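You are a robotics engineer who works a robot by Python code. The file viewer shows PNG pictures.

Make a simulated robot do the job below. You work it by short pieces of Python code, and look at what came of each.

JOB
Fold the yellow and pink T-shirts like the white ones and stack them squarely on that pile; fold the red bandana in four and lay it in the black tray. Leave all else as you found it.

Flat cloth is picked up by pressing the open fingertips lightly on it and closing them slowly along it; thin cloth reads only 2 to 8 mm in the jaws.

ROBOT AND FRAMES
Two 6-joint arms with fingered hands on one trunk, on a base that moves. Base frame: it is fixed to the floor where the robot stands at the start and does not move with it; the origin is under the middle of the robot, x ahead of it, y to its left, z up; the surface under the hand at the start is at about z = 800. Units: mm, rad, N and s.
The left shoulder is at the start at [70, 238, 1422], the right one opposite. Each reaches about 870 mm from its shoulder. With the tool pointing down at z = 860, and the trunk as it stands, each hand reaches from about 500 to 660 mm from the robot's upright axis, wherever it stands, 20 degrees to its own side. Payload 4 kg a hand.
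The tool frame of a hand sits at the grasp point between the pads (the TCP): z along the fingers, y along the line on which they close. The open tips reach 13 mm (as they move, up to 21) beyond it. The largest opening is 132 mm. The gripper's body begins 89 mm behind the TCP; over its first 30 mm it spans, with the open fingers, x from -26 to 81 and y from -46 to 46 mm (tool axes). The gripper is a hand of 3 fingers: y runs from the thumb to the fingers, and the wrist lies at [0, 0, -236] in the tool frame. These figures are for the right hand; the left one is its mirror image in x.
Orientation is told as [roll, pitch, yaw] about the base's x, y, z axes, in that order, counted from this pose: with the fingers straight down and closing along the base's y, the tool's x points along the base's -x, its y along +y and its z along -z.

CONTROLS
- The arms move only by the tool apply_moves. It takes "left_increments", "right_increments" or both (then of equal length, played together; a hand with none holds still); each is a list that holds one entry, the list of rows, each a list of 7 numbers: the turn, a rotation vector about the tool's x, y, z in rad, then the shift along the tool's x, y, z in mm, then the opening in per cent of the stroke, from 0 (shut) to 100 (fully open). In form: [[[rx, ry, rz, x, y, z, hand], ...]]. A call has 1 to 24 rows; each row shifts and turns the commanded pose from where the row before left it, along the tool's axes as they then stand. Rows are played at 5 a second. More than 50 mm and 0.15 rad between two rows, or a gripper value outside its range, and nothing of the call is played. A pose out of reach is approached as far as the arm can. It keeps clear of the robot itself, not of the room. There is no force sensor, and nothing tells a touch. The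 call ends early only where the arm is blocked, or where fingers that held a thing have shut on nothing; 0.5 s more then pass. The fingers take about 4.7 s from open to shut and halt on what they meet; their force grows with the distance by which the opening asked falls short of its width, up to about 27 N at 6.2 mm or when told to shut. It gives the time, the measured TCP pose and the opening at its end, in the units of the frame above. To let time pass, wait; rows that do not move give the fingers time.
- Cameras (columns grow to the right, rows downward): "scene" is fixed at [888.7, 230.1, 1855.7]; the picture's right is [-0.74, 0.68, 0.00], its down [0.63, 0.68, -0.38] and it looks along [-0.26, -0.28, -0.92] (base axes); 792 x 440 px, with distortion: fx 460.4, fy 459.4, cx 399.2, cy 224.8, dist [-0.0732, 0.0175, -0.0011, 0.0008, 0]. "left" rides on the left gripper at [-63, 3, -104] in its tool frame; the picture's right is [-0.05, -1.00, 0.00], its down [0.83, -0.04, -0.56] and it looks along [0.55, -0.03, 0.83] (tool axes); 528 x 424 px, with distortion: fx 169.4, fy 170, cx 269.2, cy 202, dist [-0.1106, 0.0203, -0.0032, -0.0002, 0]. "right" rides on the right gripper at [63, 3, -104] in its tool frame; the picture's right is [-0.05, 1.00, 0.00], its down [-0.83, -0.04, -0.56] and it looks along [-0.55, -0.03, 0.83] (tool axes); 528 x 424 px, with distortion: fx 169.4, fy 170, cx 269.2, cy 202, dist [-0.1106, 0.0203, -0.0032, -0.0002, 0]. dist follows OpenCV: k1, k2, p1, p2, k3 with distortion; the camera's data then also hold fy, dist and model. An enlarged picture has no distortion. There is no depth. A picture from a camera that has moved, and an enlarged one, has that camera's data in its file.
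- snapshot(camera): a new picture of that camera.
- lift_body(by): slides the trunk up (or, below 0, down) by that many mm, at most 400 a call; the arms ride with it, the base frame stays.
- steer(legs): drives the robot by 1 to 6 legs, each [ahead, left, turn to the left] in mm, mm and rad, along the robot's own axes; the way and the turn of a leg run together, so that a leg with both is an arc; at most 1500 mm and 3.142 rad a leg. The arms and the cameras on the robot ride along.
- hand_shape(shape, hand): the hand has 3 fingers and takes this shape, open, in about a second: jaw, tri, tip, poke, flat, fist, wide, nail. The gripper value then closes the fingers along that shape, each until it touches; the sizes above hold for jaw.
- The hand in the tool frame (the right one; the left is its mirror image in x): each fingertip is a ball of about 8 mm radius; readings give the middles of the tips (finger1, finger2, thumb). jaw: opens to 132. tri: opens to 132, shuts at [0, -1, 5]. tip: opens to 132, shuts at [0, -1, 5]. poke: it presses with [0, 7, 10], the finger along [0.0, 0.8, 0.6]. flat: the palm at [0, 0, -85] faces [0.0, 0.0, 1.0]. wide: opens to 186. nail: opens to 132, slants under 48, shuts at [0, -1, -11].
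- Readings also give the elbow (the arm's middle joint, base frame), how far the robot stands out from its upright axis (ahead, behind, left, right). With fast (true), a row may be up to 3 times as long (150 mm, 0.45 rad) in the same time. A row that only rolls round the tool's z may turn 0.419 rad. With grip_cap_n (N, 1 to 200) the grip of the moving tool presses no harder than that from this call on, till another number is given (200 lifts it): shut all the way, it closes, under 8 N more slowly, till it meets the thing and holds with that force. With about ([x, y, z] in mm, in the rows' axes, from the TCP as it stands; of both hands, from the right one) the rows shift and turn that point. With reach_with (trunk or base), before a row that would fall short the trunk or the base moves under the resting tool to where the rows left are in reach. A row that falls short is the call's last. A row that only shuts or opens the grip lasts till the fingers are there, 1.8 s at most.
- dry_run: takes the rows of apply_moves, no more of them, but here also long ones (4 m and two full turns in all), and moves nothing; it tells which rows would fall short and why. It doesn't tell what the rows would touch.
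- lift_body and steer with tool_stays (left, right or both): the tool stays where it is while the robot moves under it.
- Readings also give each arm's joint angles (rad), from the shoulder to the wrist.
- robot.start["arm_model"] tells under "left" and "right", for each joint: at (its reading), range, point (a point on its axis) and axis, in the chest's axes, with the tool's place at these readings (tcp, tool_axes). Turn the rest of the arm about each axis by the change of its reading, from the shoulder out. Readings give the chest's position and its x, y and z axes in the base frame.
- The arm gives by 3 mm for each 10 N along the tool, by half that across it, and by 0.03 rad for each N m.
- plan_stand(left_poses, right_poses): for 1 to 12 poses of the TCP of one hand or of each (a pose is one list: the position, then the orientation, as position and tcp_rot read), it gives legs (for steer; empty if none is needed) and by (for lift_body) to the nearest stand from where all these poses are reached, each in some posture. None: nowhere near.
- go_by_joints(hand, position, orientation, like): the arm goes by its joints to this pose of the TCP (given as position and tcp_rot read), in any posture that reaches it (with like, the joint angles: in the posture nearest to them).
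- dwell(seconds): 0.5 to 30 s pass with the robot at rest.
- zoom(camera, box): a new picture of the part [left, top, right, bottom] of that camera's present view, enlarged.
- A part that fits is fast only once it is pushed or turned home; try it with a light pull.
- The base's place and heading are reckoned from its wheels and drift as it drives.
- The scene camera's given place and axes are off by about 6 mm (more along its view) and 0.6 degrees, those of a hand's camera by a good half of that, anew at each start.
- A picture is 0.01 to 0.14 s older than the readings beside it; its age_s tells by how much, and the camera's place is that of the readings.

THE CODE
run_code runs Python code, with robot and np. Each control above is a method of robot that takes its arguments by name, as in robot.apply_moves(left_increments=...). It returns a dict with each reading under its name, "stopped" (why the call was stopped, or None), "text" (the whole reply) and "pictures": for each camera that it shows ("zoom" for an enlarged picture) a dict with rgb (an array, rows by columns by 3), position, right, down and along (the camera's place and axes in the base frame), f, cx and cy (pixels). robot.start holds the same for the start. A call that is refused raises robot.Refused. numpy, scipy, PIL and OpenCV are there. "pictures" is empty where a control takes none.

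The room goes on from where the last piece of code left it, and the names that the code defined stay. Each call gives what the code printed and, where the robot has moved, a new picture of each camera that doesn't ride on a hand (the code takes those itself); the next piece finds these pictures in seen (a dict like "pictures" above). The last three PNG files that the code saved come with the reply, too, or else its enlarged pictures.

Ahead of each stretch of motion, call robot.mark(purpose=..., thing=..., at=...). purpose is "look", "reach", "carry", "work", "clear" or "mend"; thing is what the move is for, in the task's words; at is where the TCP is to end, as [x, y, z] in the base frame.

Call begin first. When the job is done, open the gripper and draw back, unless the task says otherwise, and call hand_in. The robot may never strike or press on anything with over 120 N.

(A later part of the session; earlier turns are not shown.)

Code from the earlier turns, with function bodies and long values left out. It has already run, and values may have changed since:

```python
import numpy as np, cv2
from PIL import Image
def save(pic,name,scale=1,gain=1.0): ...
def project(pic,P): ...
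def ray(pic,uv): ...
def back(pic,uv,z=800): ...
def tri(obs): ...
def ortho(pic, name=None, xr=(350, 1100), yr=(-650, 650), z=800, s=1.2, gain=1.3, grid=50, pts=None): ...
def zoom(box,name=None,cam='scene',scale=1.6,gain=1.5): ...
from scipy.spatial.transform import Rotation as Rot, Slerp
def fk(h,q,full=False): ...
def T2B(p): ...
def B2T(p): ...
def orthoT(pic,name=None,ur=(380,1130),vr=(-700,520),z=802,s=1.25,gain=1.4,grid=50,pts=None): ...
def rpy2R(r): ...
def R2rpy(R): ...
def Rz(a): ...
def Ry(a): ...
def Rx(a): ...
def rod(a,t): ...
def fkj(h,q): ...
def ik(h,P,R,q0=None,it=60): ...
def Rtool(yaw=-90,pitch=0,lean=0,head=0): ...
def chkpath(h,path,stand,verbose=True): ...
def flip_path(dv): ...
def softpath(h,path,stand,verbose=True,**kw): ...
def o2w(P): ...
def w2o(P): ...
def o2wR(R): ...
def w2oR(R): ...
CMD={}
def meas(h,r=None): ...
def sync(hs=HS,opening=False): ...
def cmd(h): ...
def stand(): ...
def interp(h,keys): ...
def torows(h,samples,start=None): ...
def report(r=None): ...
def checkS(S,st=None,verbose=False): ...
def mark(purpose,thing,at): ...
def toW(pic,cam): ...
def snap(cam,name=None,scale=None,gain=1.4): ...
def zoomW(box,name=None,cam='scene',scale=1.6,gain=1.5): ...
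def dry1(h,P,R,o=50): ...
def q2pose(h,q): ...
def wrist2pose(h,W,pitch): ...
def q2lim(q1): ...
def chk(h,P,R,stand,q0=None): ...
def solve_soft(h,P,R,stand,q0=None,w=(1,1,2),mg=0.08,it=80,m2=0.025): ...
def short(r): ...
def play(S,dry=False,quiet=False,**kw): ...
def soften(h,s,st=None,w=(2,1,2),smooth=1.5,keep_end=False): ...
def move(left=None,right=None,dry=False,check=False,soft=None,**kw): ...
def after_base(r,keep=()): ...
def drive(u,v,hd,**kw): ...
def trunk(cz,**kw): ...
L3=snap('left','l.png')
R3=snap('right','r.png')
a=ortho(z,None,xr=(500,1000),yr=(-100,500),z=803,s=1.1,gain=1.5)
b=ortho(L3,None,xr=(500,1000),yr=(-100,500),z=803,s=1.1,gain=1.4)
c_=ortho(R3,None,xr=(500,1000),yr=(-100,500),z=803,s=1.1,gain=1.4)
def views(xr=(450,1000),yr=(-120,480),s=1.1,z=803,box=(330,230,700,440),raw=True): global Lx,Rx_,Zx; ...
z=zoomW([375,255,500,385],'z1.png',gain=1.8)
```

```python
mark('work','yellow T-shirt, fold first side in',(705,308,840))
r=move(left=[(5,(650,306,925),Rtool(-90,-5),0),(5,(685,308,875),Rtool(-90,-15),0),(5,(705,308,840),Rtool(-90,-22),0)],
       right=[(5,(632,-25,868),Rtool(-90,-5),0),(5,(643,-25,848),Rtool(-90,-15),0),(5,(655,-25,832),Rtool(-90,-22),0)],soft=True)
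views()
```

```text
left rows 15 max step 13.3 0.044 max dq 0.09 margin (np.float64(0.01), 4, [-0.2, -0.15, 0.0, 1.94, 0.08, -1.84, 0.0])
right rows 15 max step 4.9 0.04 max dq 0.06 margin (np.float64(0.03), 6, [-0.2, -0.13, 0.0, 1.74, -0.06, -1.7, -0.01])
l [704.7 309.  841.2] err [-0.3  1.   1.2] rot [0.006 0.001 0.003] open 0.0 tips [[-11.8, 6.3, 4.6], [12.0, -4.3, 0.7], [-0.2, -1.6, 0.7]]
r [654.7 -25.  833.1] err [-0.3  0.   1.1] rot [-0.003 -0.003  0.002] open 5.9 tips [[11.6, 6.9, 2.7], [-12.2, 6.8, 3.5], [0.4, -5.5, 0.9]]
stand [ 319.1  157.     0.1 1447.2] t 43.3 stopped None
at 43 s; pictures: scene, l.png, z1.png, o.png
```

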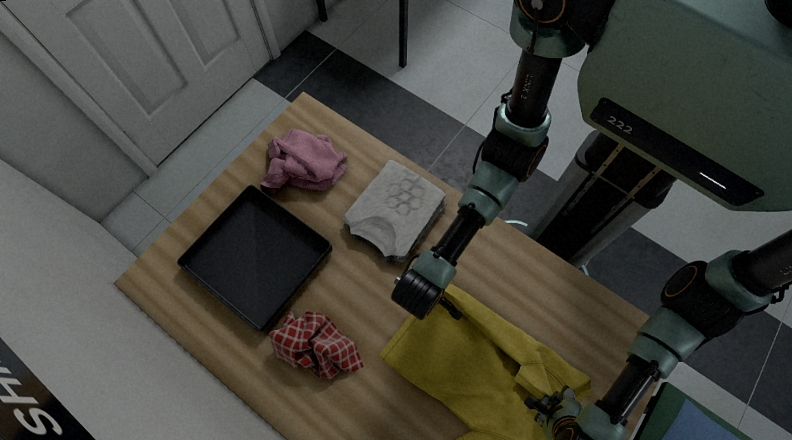

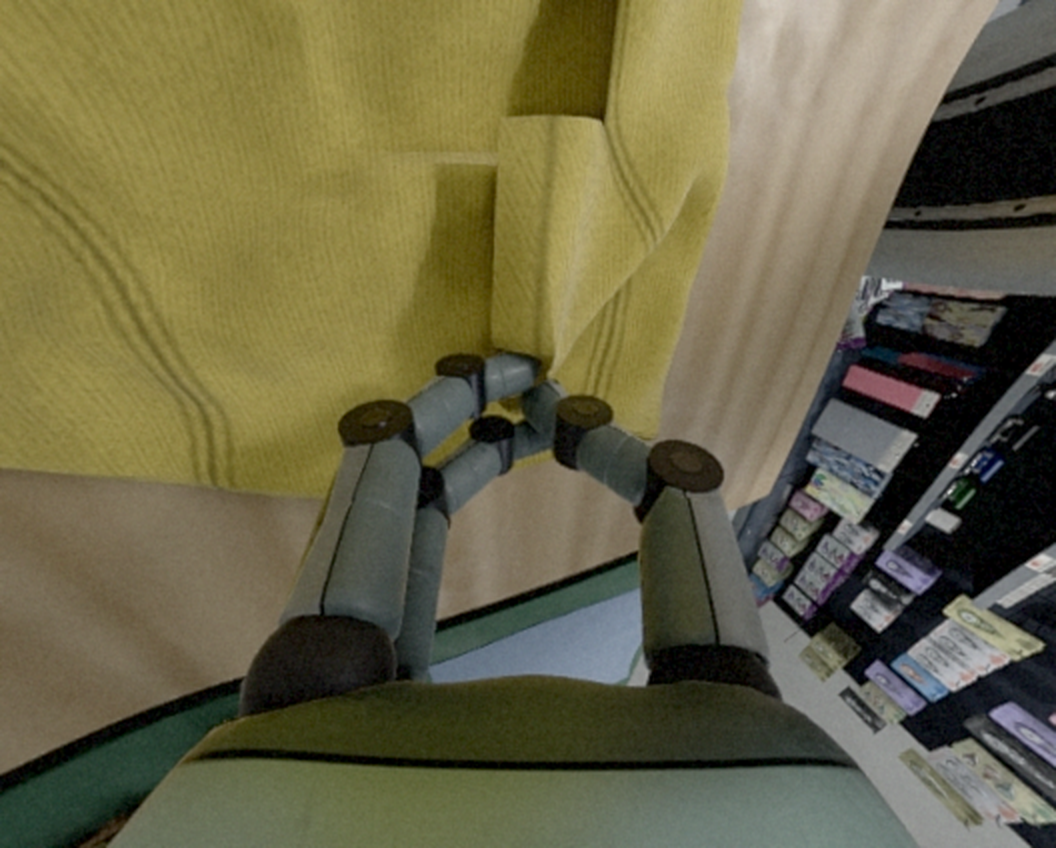

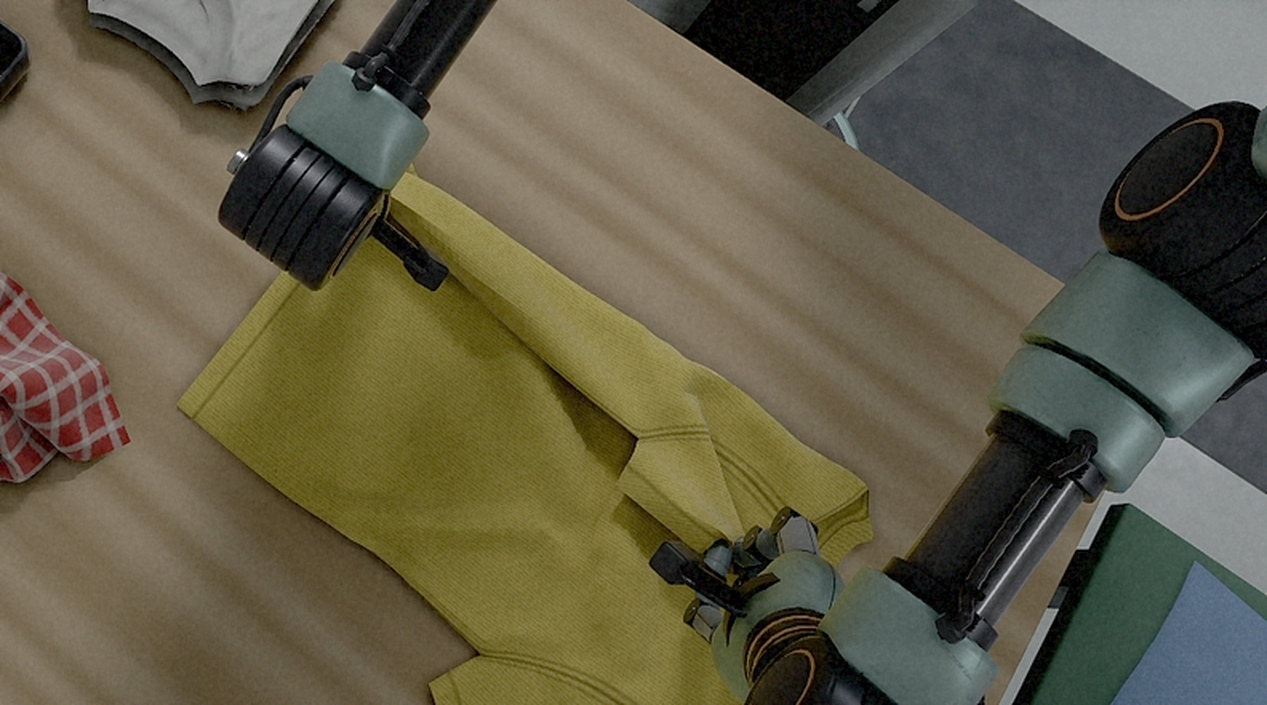

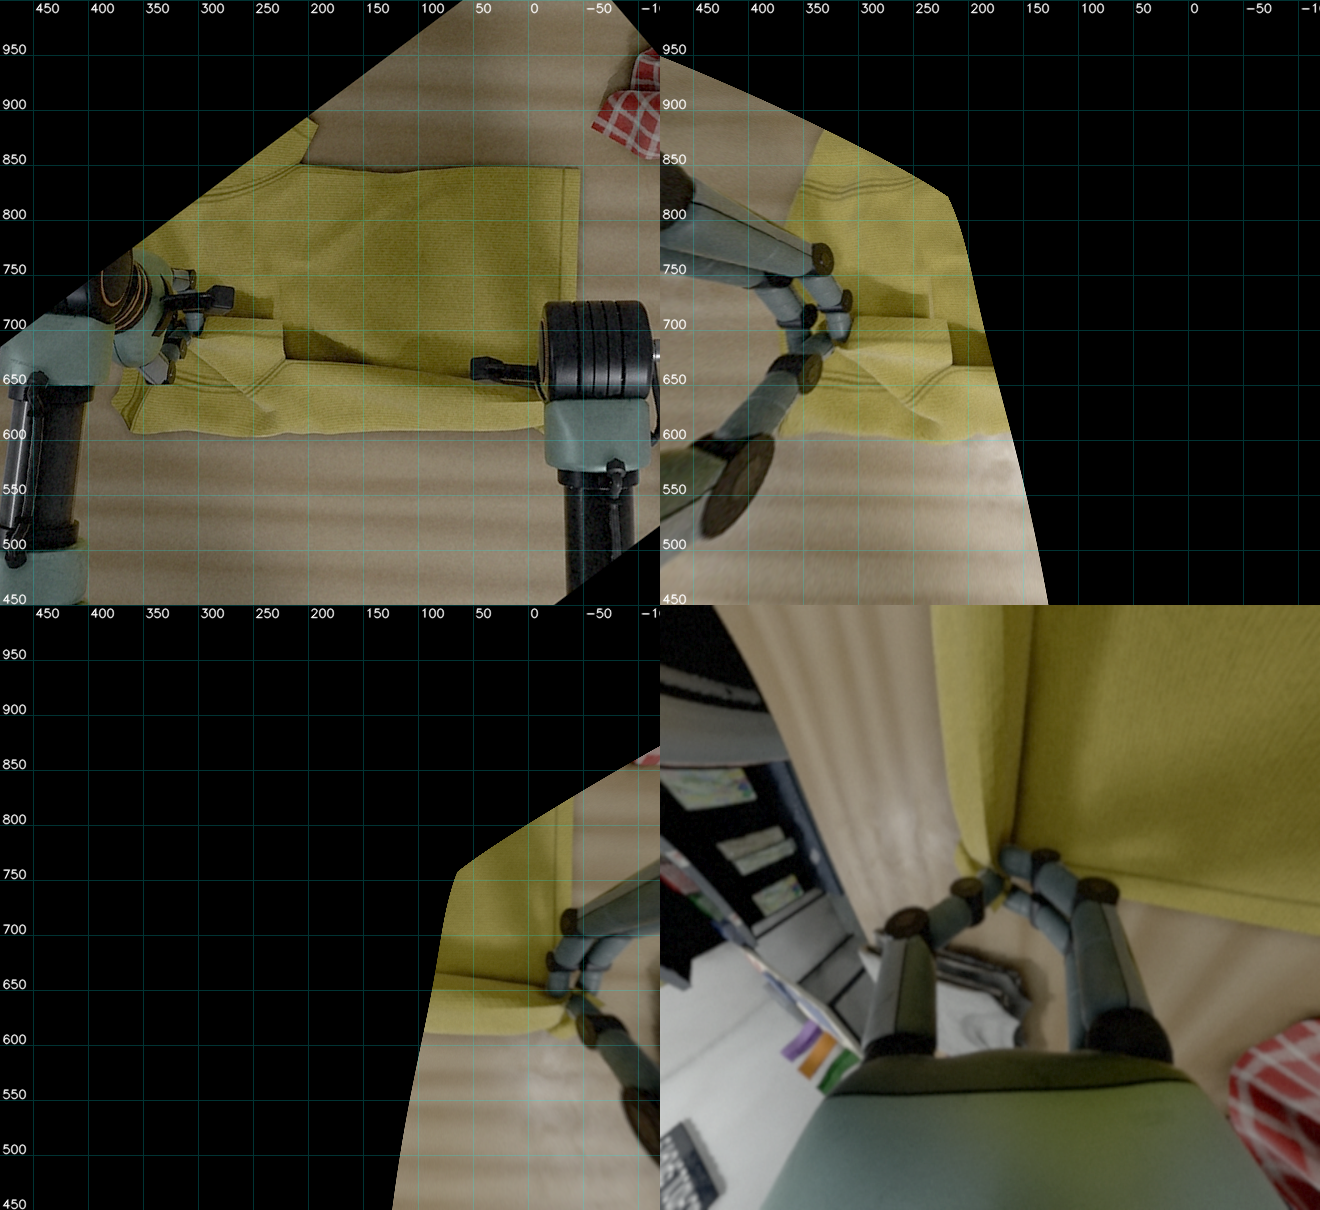

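```python
def tilt(h,pitch=None,lean=None,yaw=None):
    pass
PL,RL=cmd('left');PR,RR_=cmd('right')
print(np.degrees(Rot.from_matrix(RL@Rtool(-90,0).T).as_rotvec()),np.degrees(Rot.from_matrix(RR_@Rtool(-90,0).T).as_rotvec()))
mark('clear','yellow T-shirt, let go of first side',(760,300,900))
r=move(left=[(3,(703,308,830),Rtool(-90,-12),0),(7,(705,308,833),Rtool(-90,-6),26),(6,(730,305,890),Rtool(-90,0),30)],
       right=[(3,(653,-25,826),Rtool(-90,-12),0),(7,(656,-25,830),Rtool(-90,-6),26),(6,(680,-25,890),Rtool(-90,0),30)],soft=True)
views()
```

```text
[-6.52910246 22.33546169  1.23772014] [ 0.73101833 22.03611632 -0.14172497]
left rows 16 max step 14.3 0.077 max dq 0.08 margin (np.float64(0.02), 2, [0.09, -0.14, 0.0, 1.33, -0.01, -1.64, 0.04])
right rows 16 max step 14.7 0.073 max dq 0.07 margin (np.float64(0.03), 1, [-0.04, -0.13, 0.0, 1.47, -0.1, -1.69, 0.02])
l [729.1 305.6 891.2] err [-0.9  0.6  1.2] rot [0.005 0.002 0.004] open 39.4 tips [[-12.4, 27.1, 5.2], [12.0, 26.7, 4.2], [-0.4, -29.4, 3.5]]
r [678.6 -24.9 890.5] err [-1.4  0.1  0.5] rot [ 0.001  0.    -0.001] open 38.3 tips [[11.9, 26.4, 4.8], [-11.5, 27.7, 5.5], [0.9, -29.0, 4.3]]
stand [ 319.1  157.     0.1 1447.2] t 47.1 stopped None
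at 47 s; pictures: scene, l.png, z1.png, o.png
```

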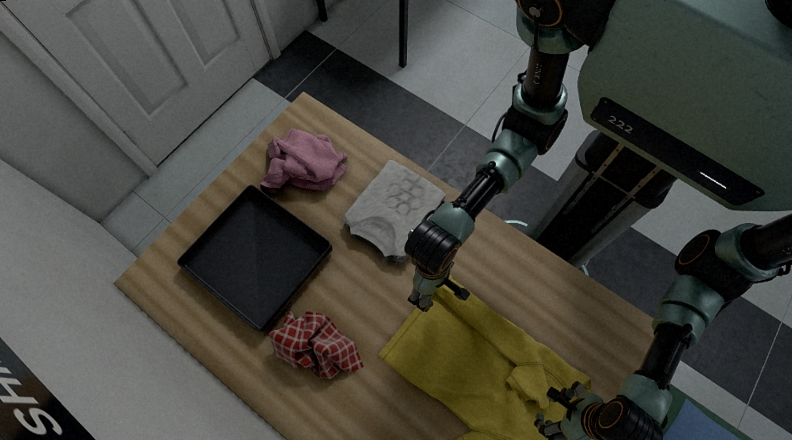

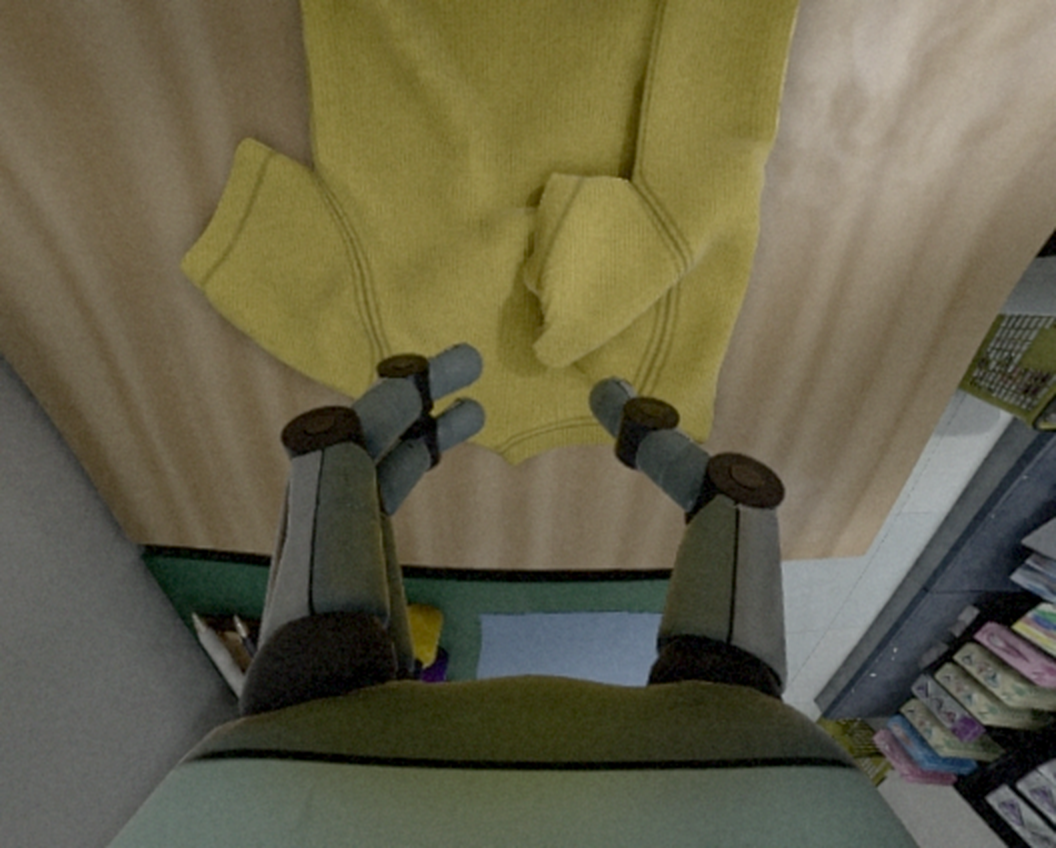

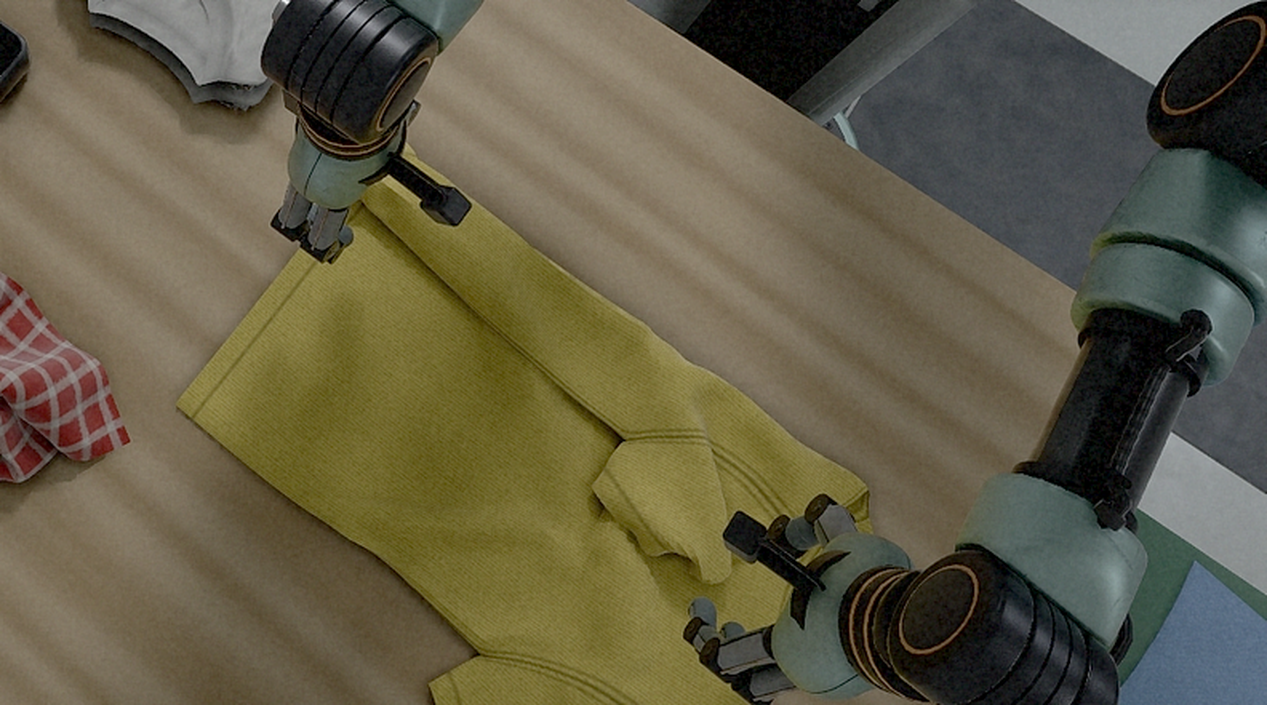

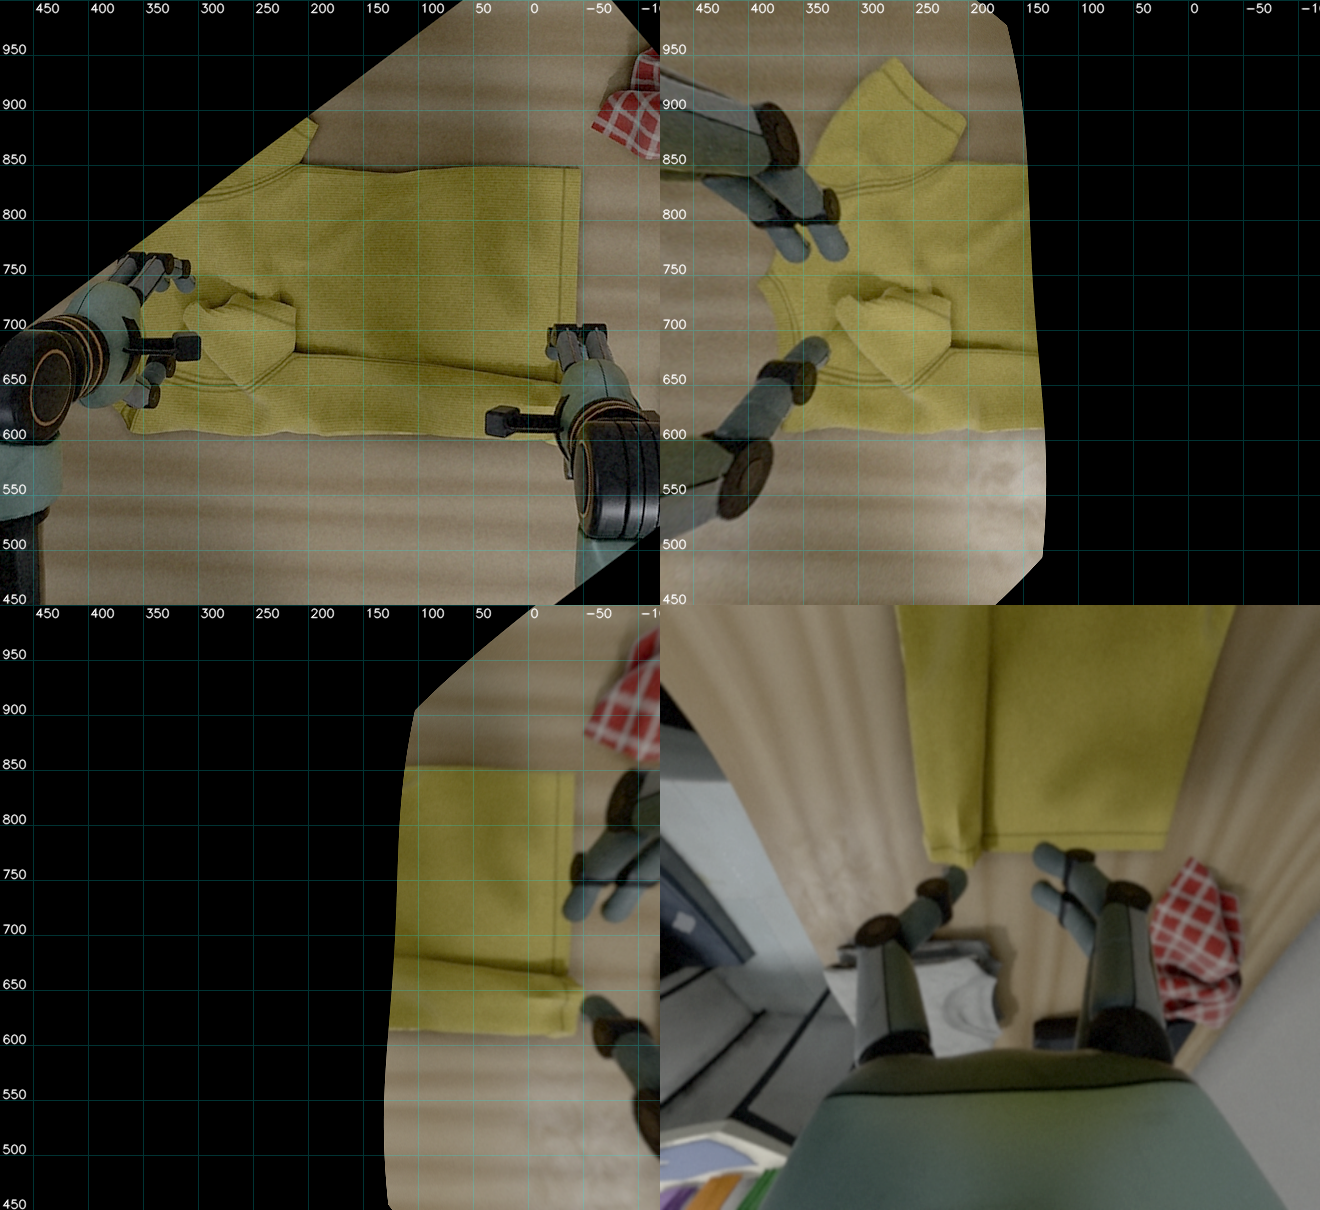

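```python
z=zoomW([240,70,390,230],'z1.png',cam='left');z2=zoomW([490,345,600,425],'z2.png',gain=1.8);z3=zoomW([190,110,310,230],'z3.png',cam='right',gain=1.6)
```

```text
at 47 s; pictures: z1.png, z2.png, z3.png
```

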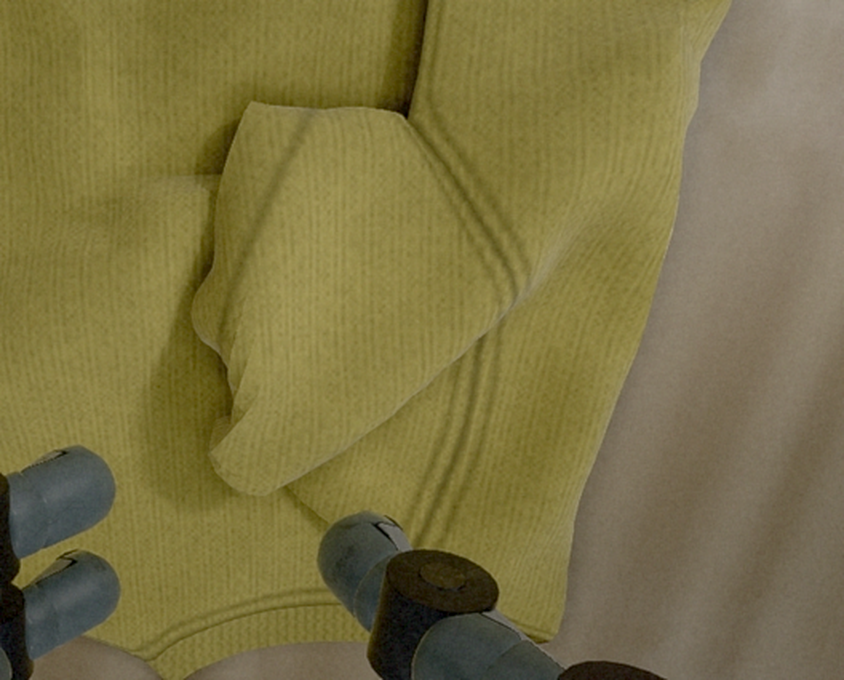

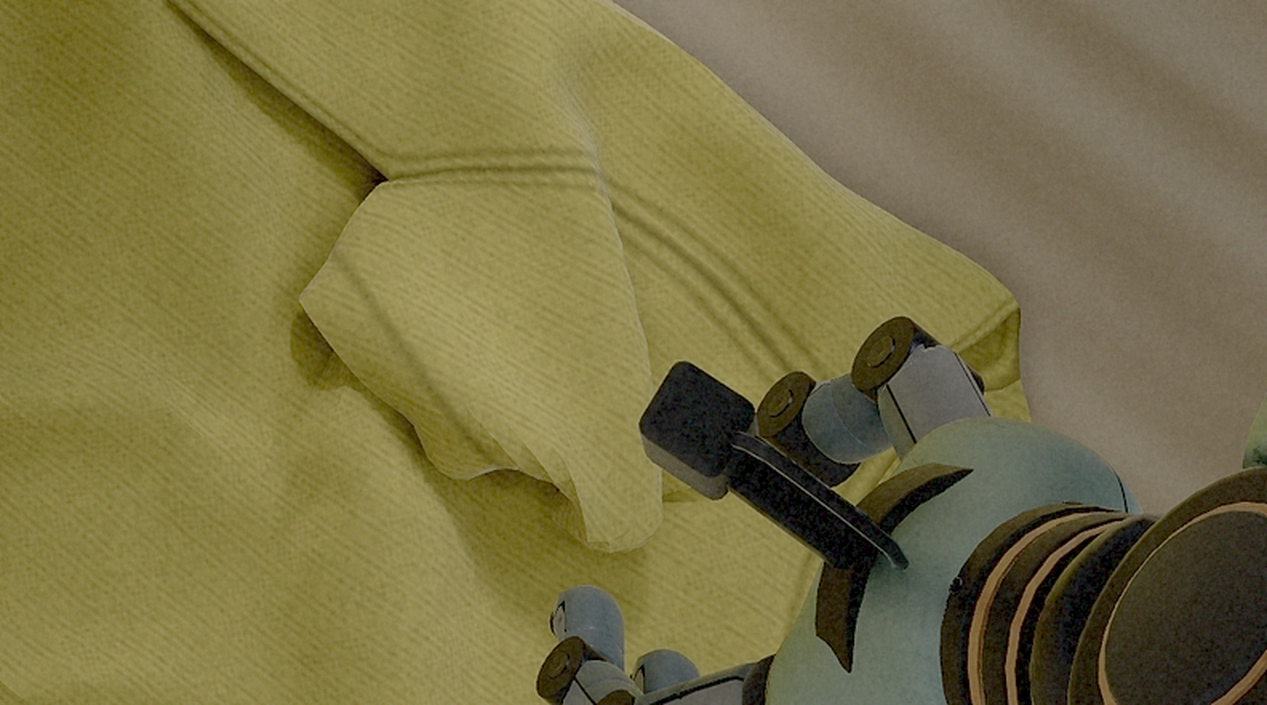

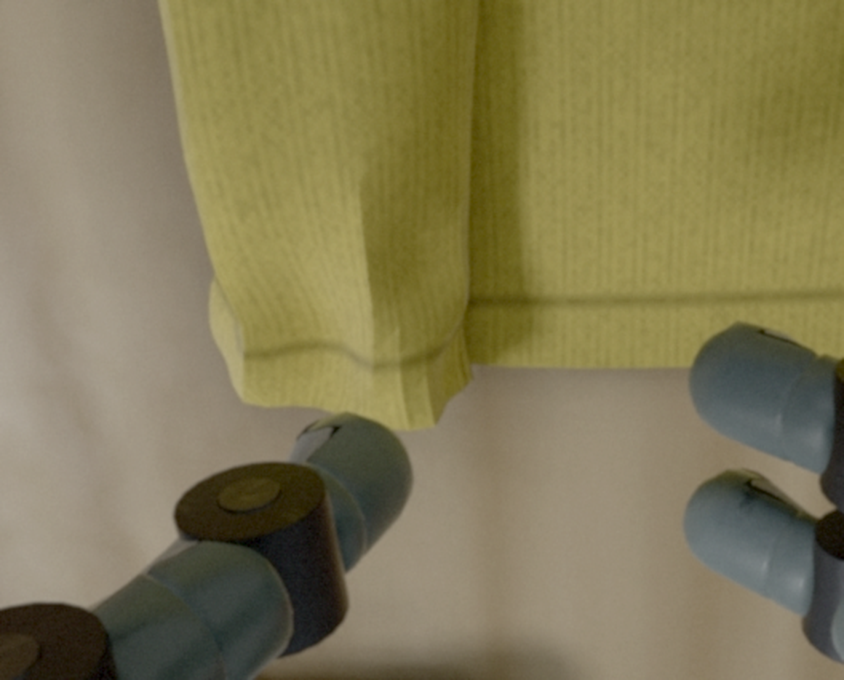

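```python
mark('reach','yellow T-shirt, second sleeve and hem corner',(913,270,813))
r=move(left=[(10,(912,270,965),Rtool(-90,1.5),23)],right=[(10,(822,-17,965),Rtool(-90,1.5),23)],soft=True)
r=trunk(1345)
views(xr=(680,1000),yr=(-120,480))
```

```text
left rows 10 max step 26.3 0.031 max dq 0.09 margin (np.float64(0.02), 5, [0.37, -0.14, 0.0, 1.31, 0.09, -1.67, 0.06])
right rows 10 max step 21.2 0.004 max dq 0.06 margin (np.float64(0.03), 3, [-0.01, -0.13, 0.0, 1.75, -0.03, -1.74, -0.01])
l [912.2 269.5 966.5] err [ 0.2 -0.5  1.5] rot [ 0.005  0.    -0.003] open 30.5 tips [[-13.0, 22.8, 5.1], [11.9, 23.0, 5.4], [-1.0, -24.5, 3.2]]
r [821.7 -17.2 966. ] err [-0.3 -0.2  1. ] rot [ 0.002 -0.001 -0.   ] open 31.1 tips [[11.7, 23.2, 4.2], [-12.0, 22.3, 5.2], [-0.4, -24.6, 4.0]]
stand [ 319.1  157.     0.1 1447.2] t 49.7 stopped None
l [911.4 269.9 864. ] err [0. 0. 0.] rot [0. 0. 0.] open 30.5 tips [[-13.0, 22.8, 5.1], [11.9, 23.0, 5.4], [-1.0, -24.5, 3.2]]
r [821.4 -16.7 864.7] err [0. 0. 0.] rot [0. 0. 0.] open 31.1 tips [[11.7, 23.2, 4.2], [-12.0, 22.3, 5.2], [-0.4, -24.6, 4.0]]
stand [ 319.1  157.     0.1 1344.9] t 51.5 stopped None
at 51 s; pictures: scene, l.png, z1.png, o.png
```

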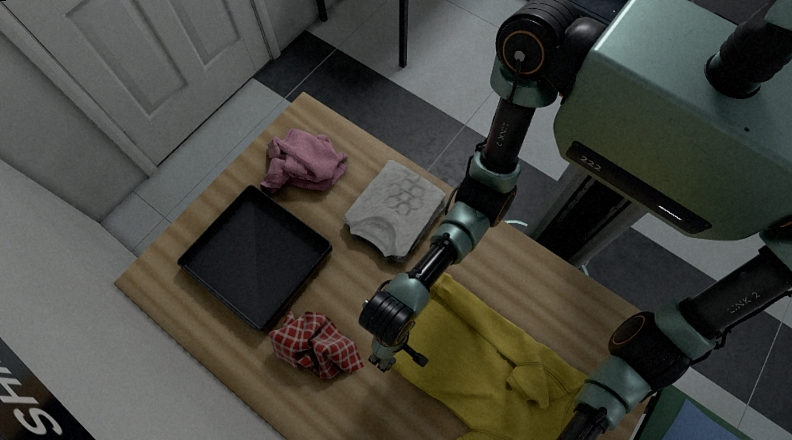

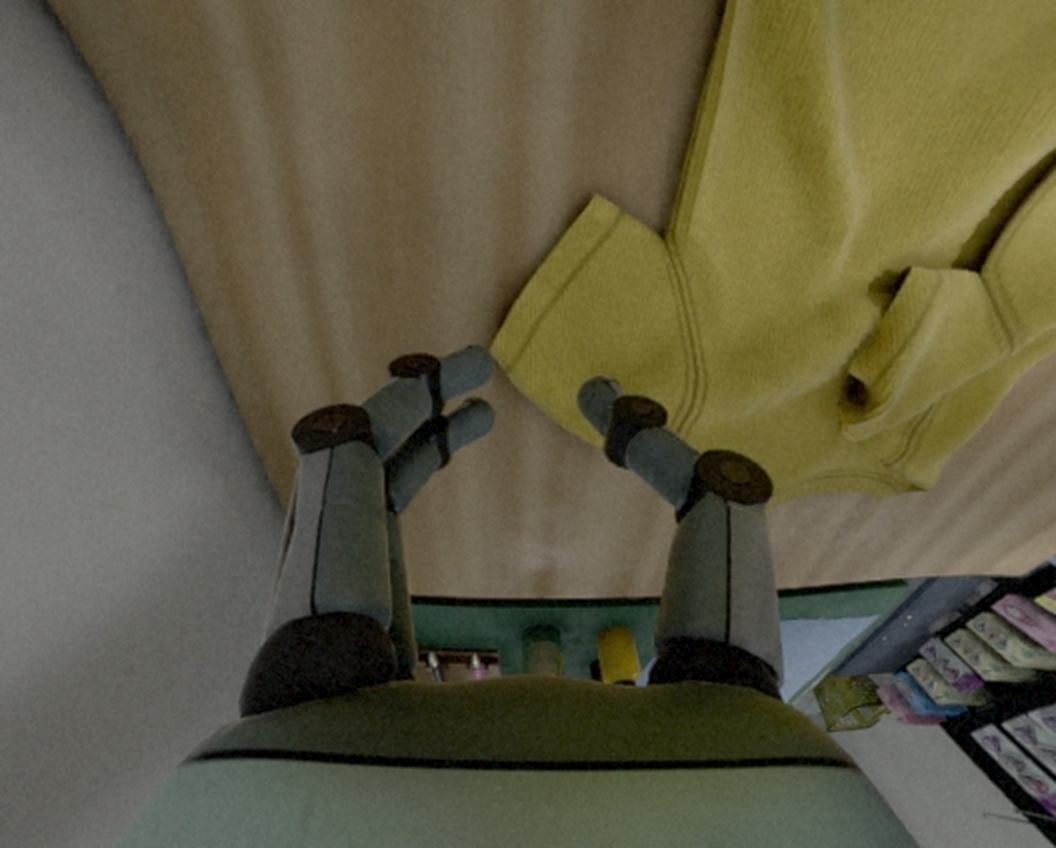

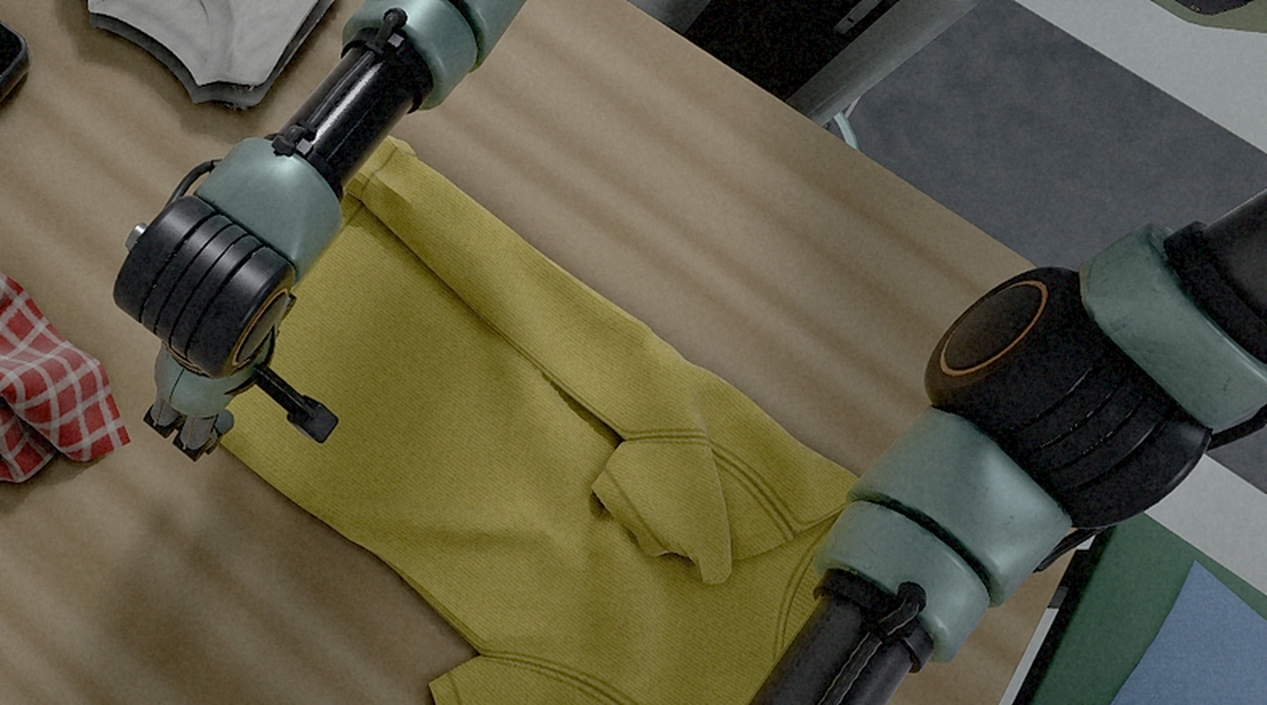

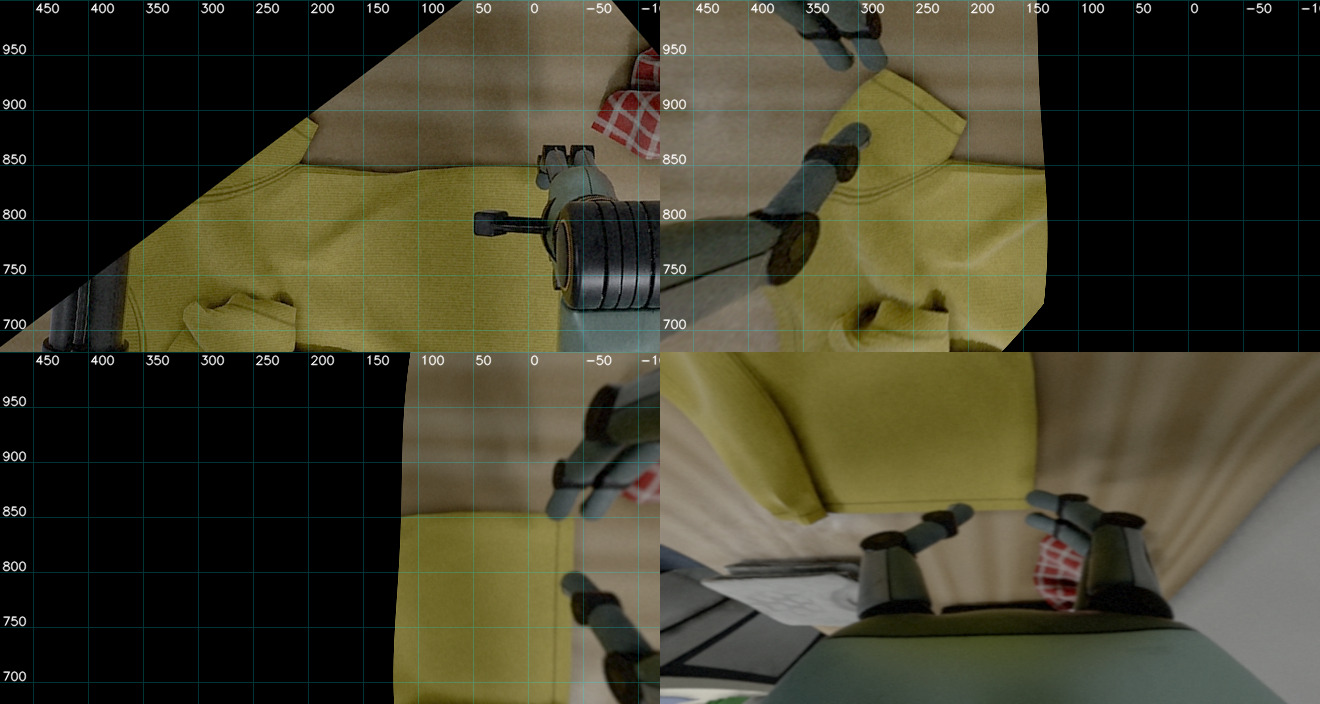

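```python
R_=Rtool(-90,1.5)
r=move(left=[(6,(905,279,813),R_,23),(1,None,None,23)],right=[(6,(825,-17,813),R_,23),(1,None,None,23)],soft=True)
mark('work','yellow T-shirt, pinch',(890,279,812))
def linrows(h,P1,o1,n,R1=None):
    P0,R0=cmd(h); o0=CMD[h][2]; R1=R0 if R1 is None else R1
    sl=Slerp([0,1],Rot.from_matrix([R0,R1]))
    return [(P0+(np.array(P1)-P0)*t,sl(t).as_matrix(),o0+(o1-o0)*t) for t in np.arange(1,n+1)/n]
def closing(h,shift,n=8,dz=-1,R1=None):
    s=linrows(h,cmd(h)[0]+np.array([shift[0],shift[1],dz]),0,n,R1); return s+[s[-1]]*2
r=play(dict(left=closing('left',(-15,0)),right=closing('right',(-15,0))))
z=zoomW([190,130,360,250],'z1.png',cam='left');z=zoomW([190,130,360,250],'z2.png',cam='right')
```

```text
left rows 7 max step 12.1 0.014 max dq 0.04 margin (np.float64(0.03), 1, [0.63, -0.19, 0.0, 0.95, -0.05, -1.58, 0.1])
right rows 7 max step 12.0 0.009 max dq 0.04 margin (np.float64(0.03), 2, [0.27, -0.13, 0.0, 1.47, -0.06, -1.72, 0.02])
l [905.  278.5 815.3] err [-0.  -0.5  2.3] rot [-0.001 -0.002  0.001] open 30.5 tips [[-13.0, 22.8, 5.1], [11.9, 23.0, 5.4], [-1.0, -24.5, 3.2]]
r [824.5 -17.1 815.8] err [-0.5 -0.1  2.8] rot [-0.004  0.003  0.   ] open 31.6 tips [[11.7, 23.2, 4.2], [-12.0, 22.3, 5.2], [0.1, -24.2, 4.0]]
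stand [ 319.1  157.     0.1 1345.2] t 53.2 stopped None
l [890.8 278.8 813.3] err [ 0.8 -0.2  1.3] rot [-0.001 -0.002  0.001] open 8.9 tips [[-12.4, 7.1, 2.5], [11.9, 7.8, 3.7], [-0.1, -5.2, 0.7]]
r [810.7 -17.2 813.6] err [ 0.7 -0.2  1.6] rot [-0.004 -0.002  0.   ] open 8.1 tips [[11.8, 6.3, 3.7], [-11.2, 8.6, 2.9], [0.3, -4.0, -0.3]]
stand [ 319.1  157.     0.1 1345. ] t 55.2 stopped None
at 55 s; pictures: scene, z1.png, z2.png
```

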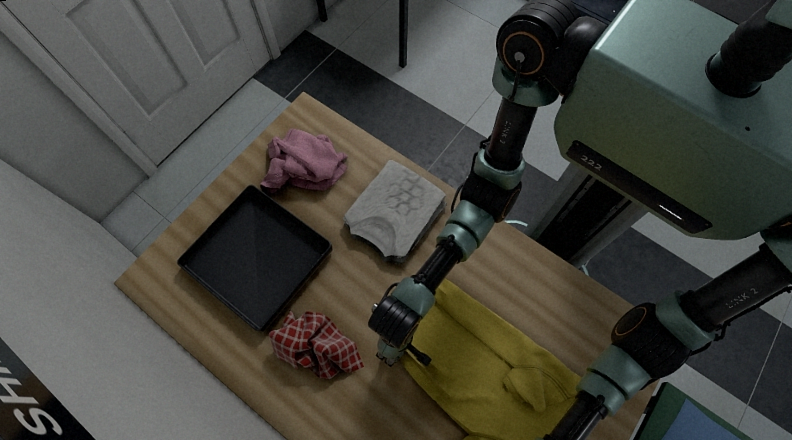

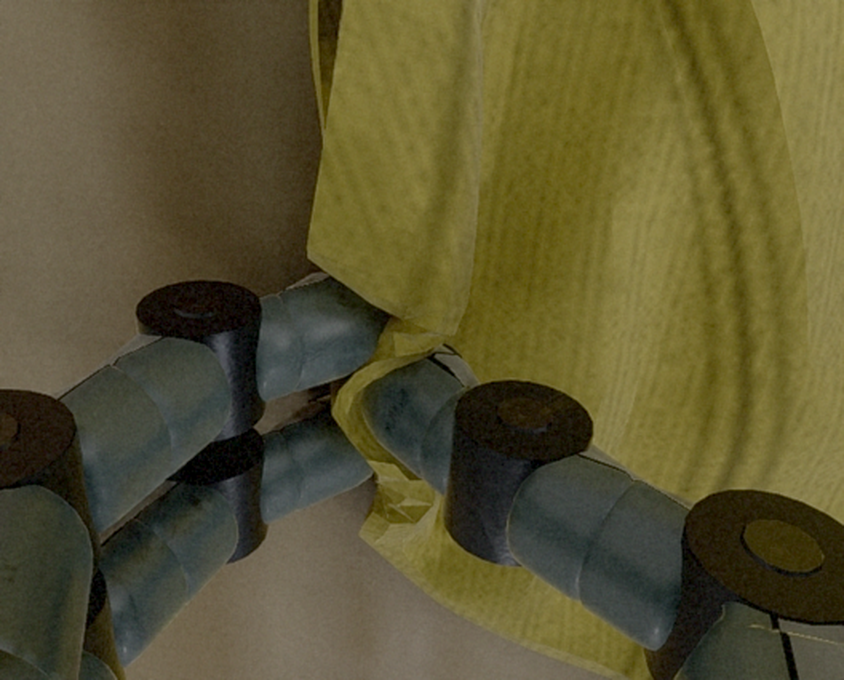

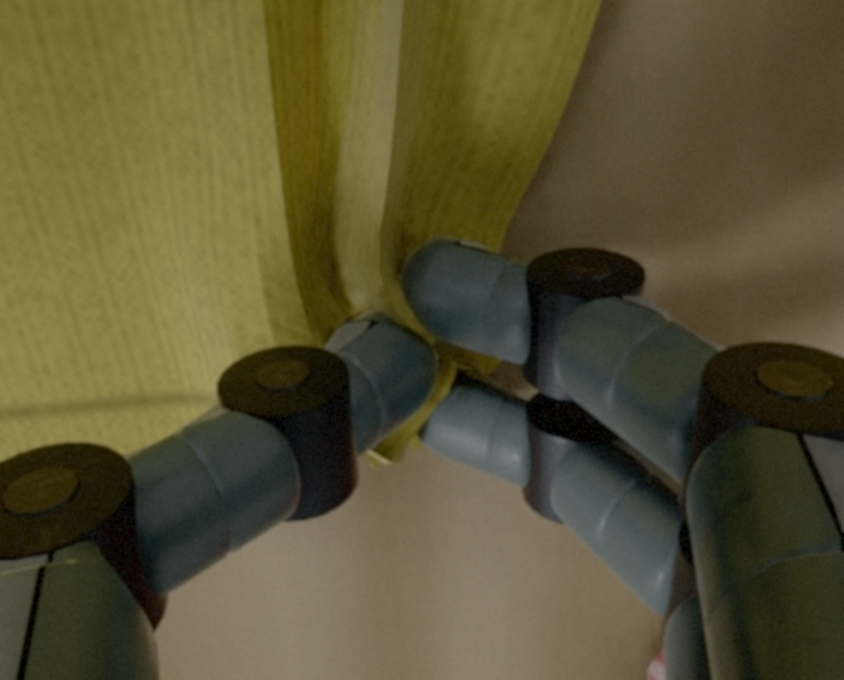

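```python
def sview(xr=(450,1000),yr=(-150,480),s=2,z=803,box=(330,230,700,440),name='o.png',grid=50,pts=None):
    global Zx
    Zx=zoomW(box); return ortho(Zx,name,xr=xr,yr=yr,z=z,s=s,gain=1.6,grid=grid,pts=pts)
_=sview()
```

```text
at 55 s; pictures: o.png
```

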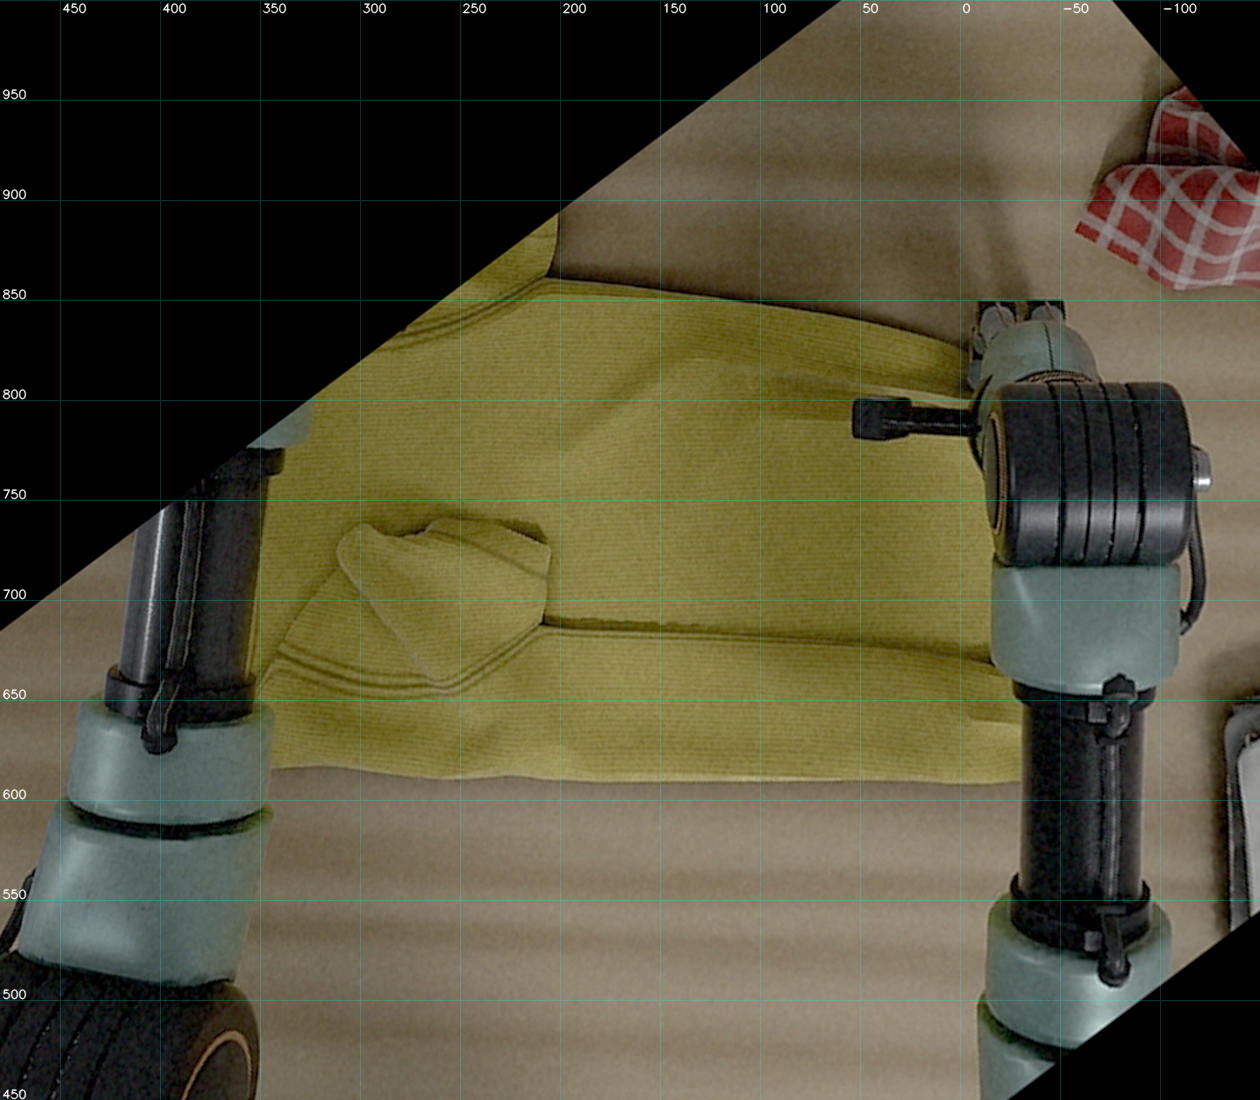

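```python
mark('work','yellow T-shirt, fold second side in',(704,283,840))
r=move(left=[(5,(872,280,868),Rtool(-90,6),0),(5,(820,281,900),Rtool(-90,14),0),(5,(760,282,882),Rtool(-90,22),0),(6,(704,283,840),Rtool(-90,30),0)],
       right=[(5,(807,-17,830),Rtool(-90,6),0),(5,(793,-17,842),Rtool(-90,14),0),(5,(778,-17,838),Rtool(-90,24),0),(6,(766,-17,829),Rtool(-90,32),0)],soft=True)
views(xr=(560,900))
```

```text
left rows 21 max step 14.2 0.066 max dq 0.09 margin (np.float64(0.03), 6, [0.31, -0.13, 0.0, 1.54, 0.16, -1.7, 0.04])
right rows 21 max step 4.3 0.038 max dq 0.05 margin (np.float64(0.03), 2, [0.19, -0.13, 0.0, 1.53, -0.05, -1.66, 0.01])
l [704.  282.6 840.3] err [-0.  -0.4  0.3] rot [ 0.002 -0.001  0.005] open 5.9 tips [[-11.8, 7.0, 4.3], [12.1, 8.6, 3.6], [-0.1, -5.2, 0.7]]
r [764.9 -17.2 828.5] err [-1.1 -0.2 -0.5] rot [ 0.     0.001 -0.002] open 6.5 tips [[12.3, 7.2, 5.1], [-11.2, 8.6, 2.9], [0.3, -4.0, -0.3]]
stand [ 319.1  157.     0.1 1344.9] t 59.8 stopped None
at 61 s; pictures: scene, l.png, z1.png, o.png
```

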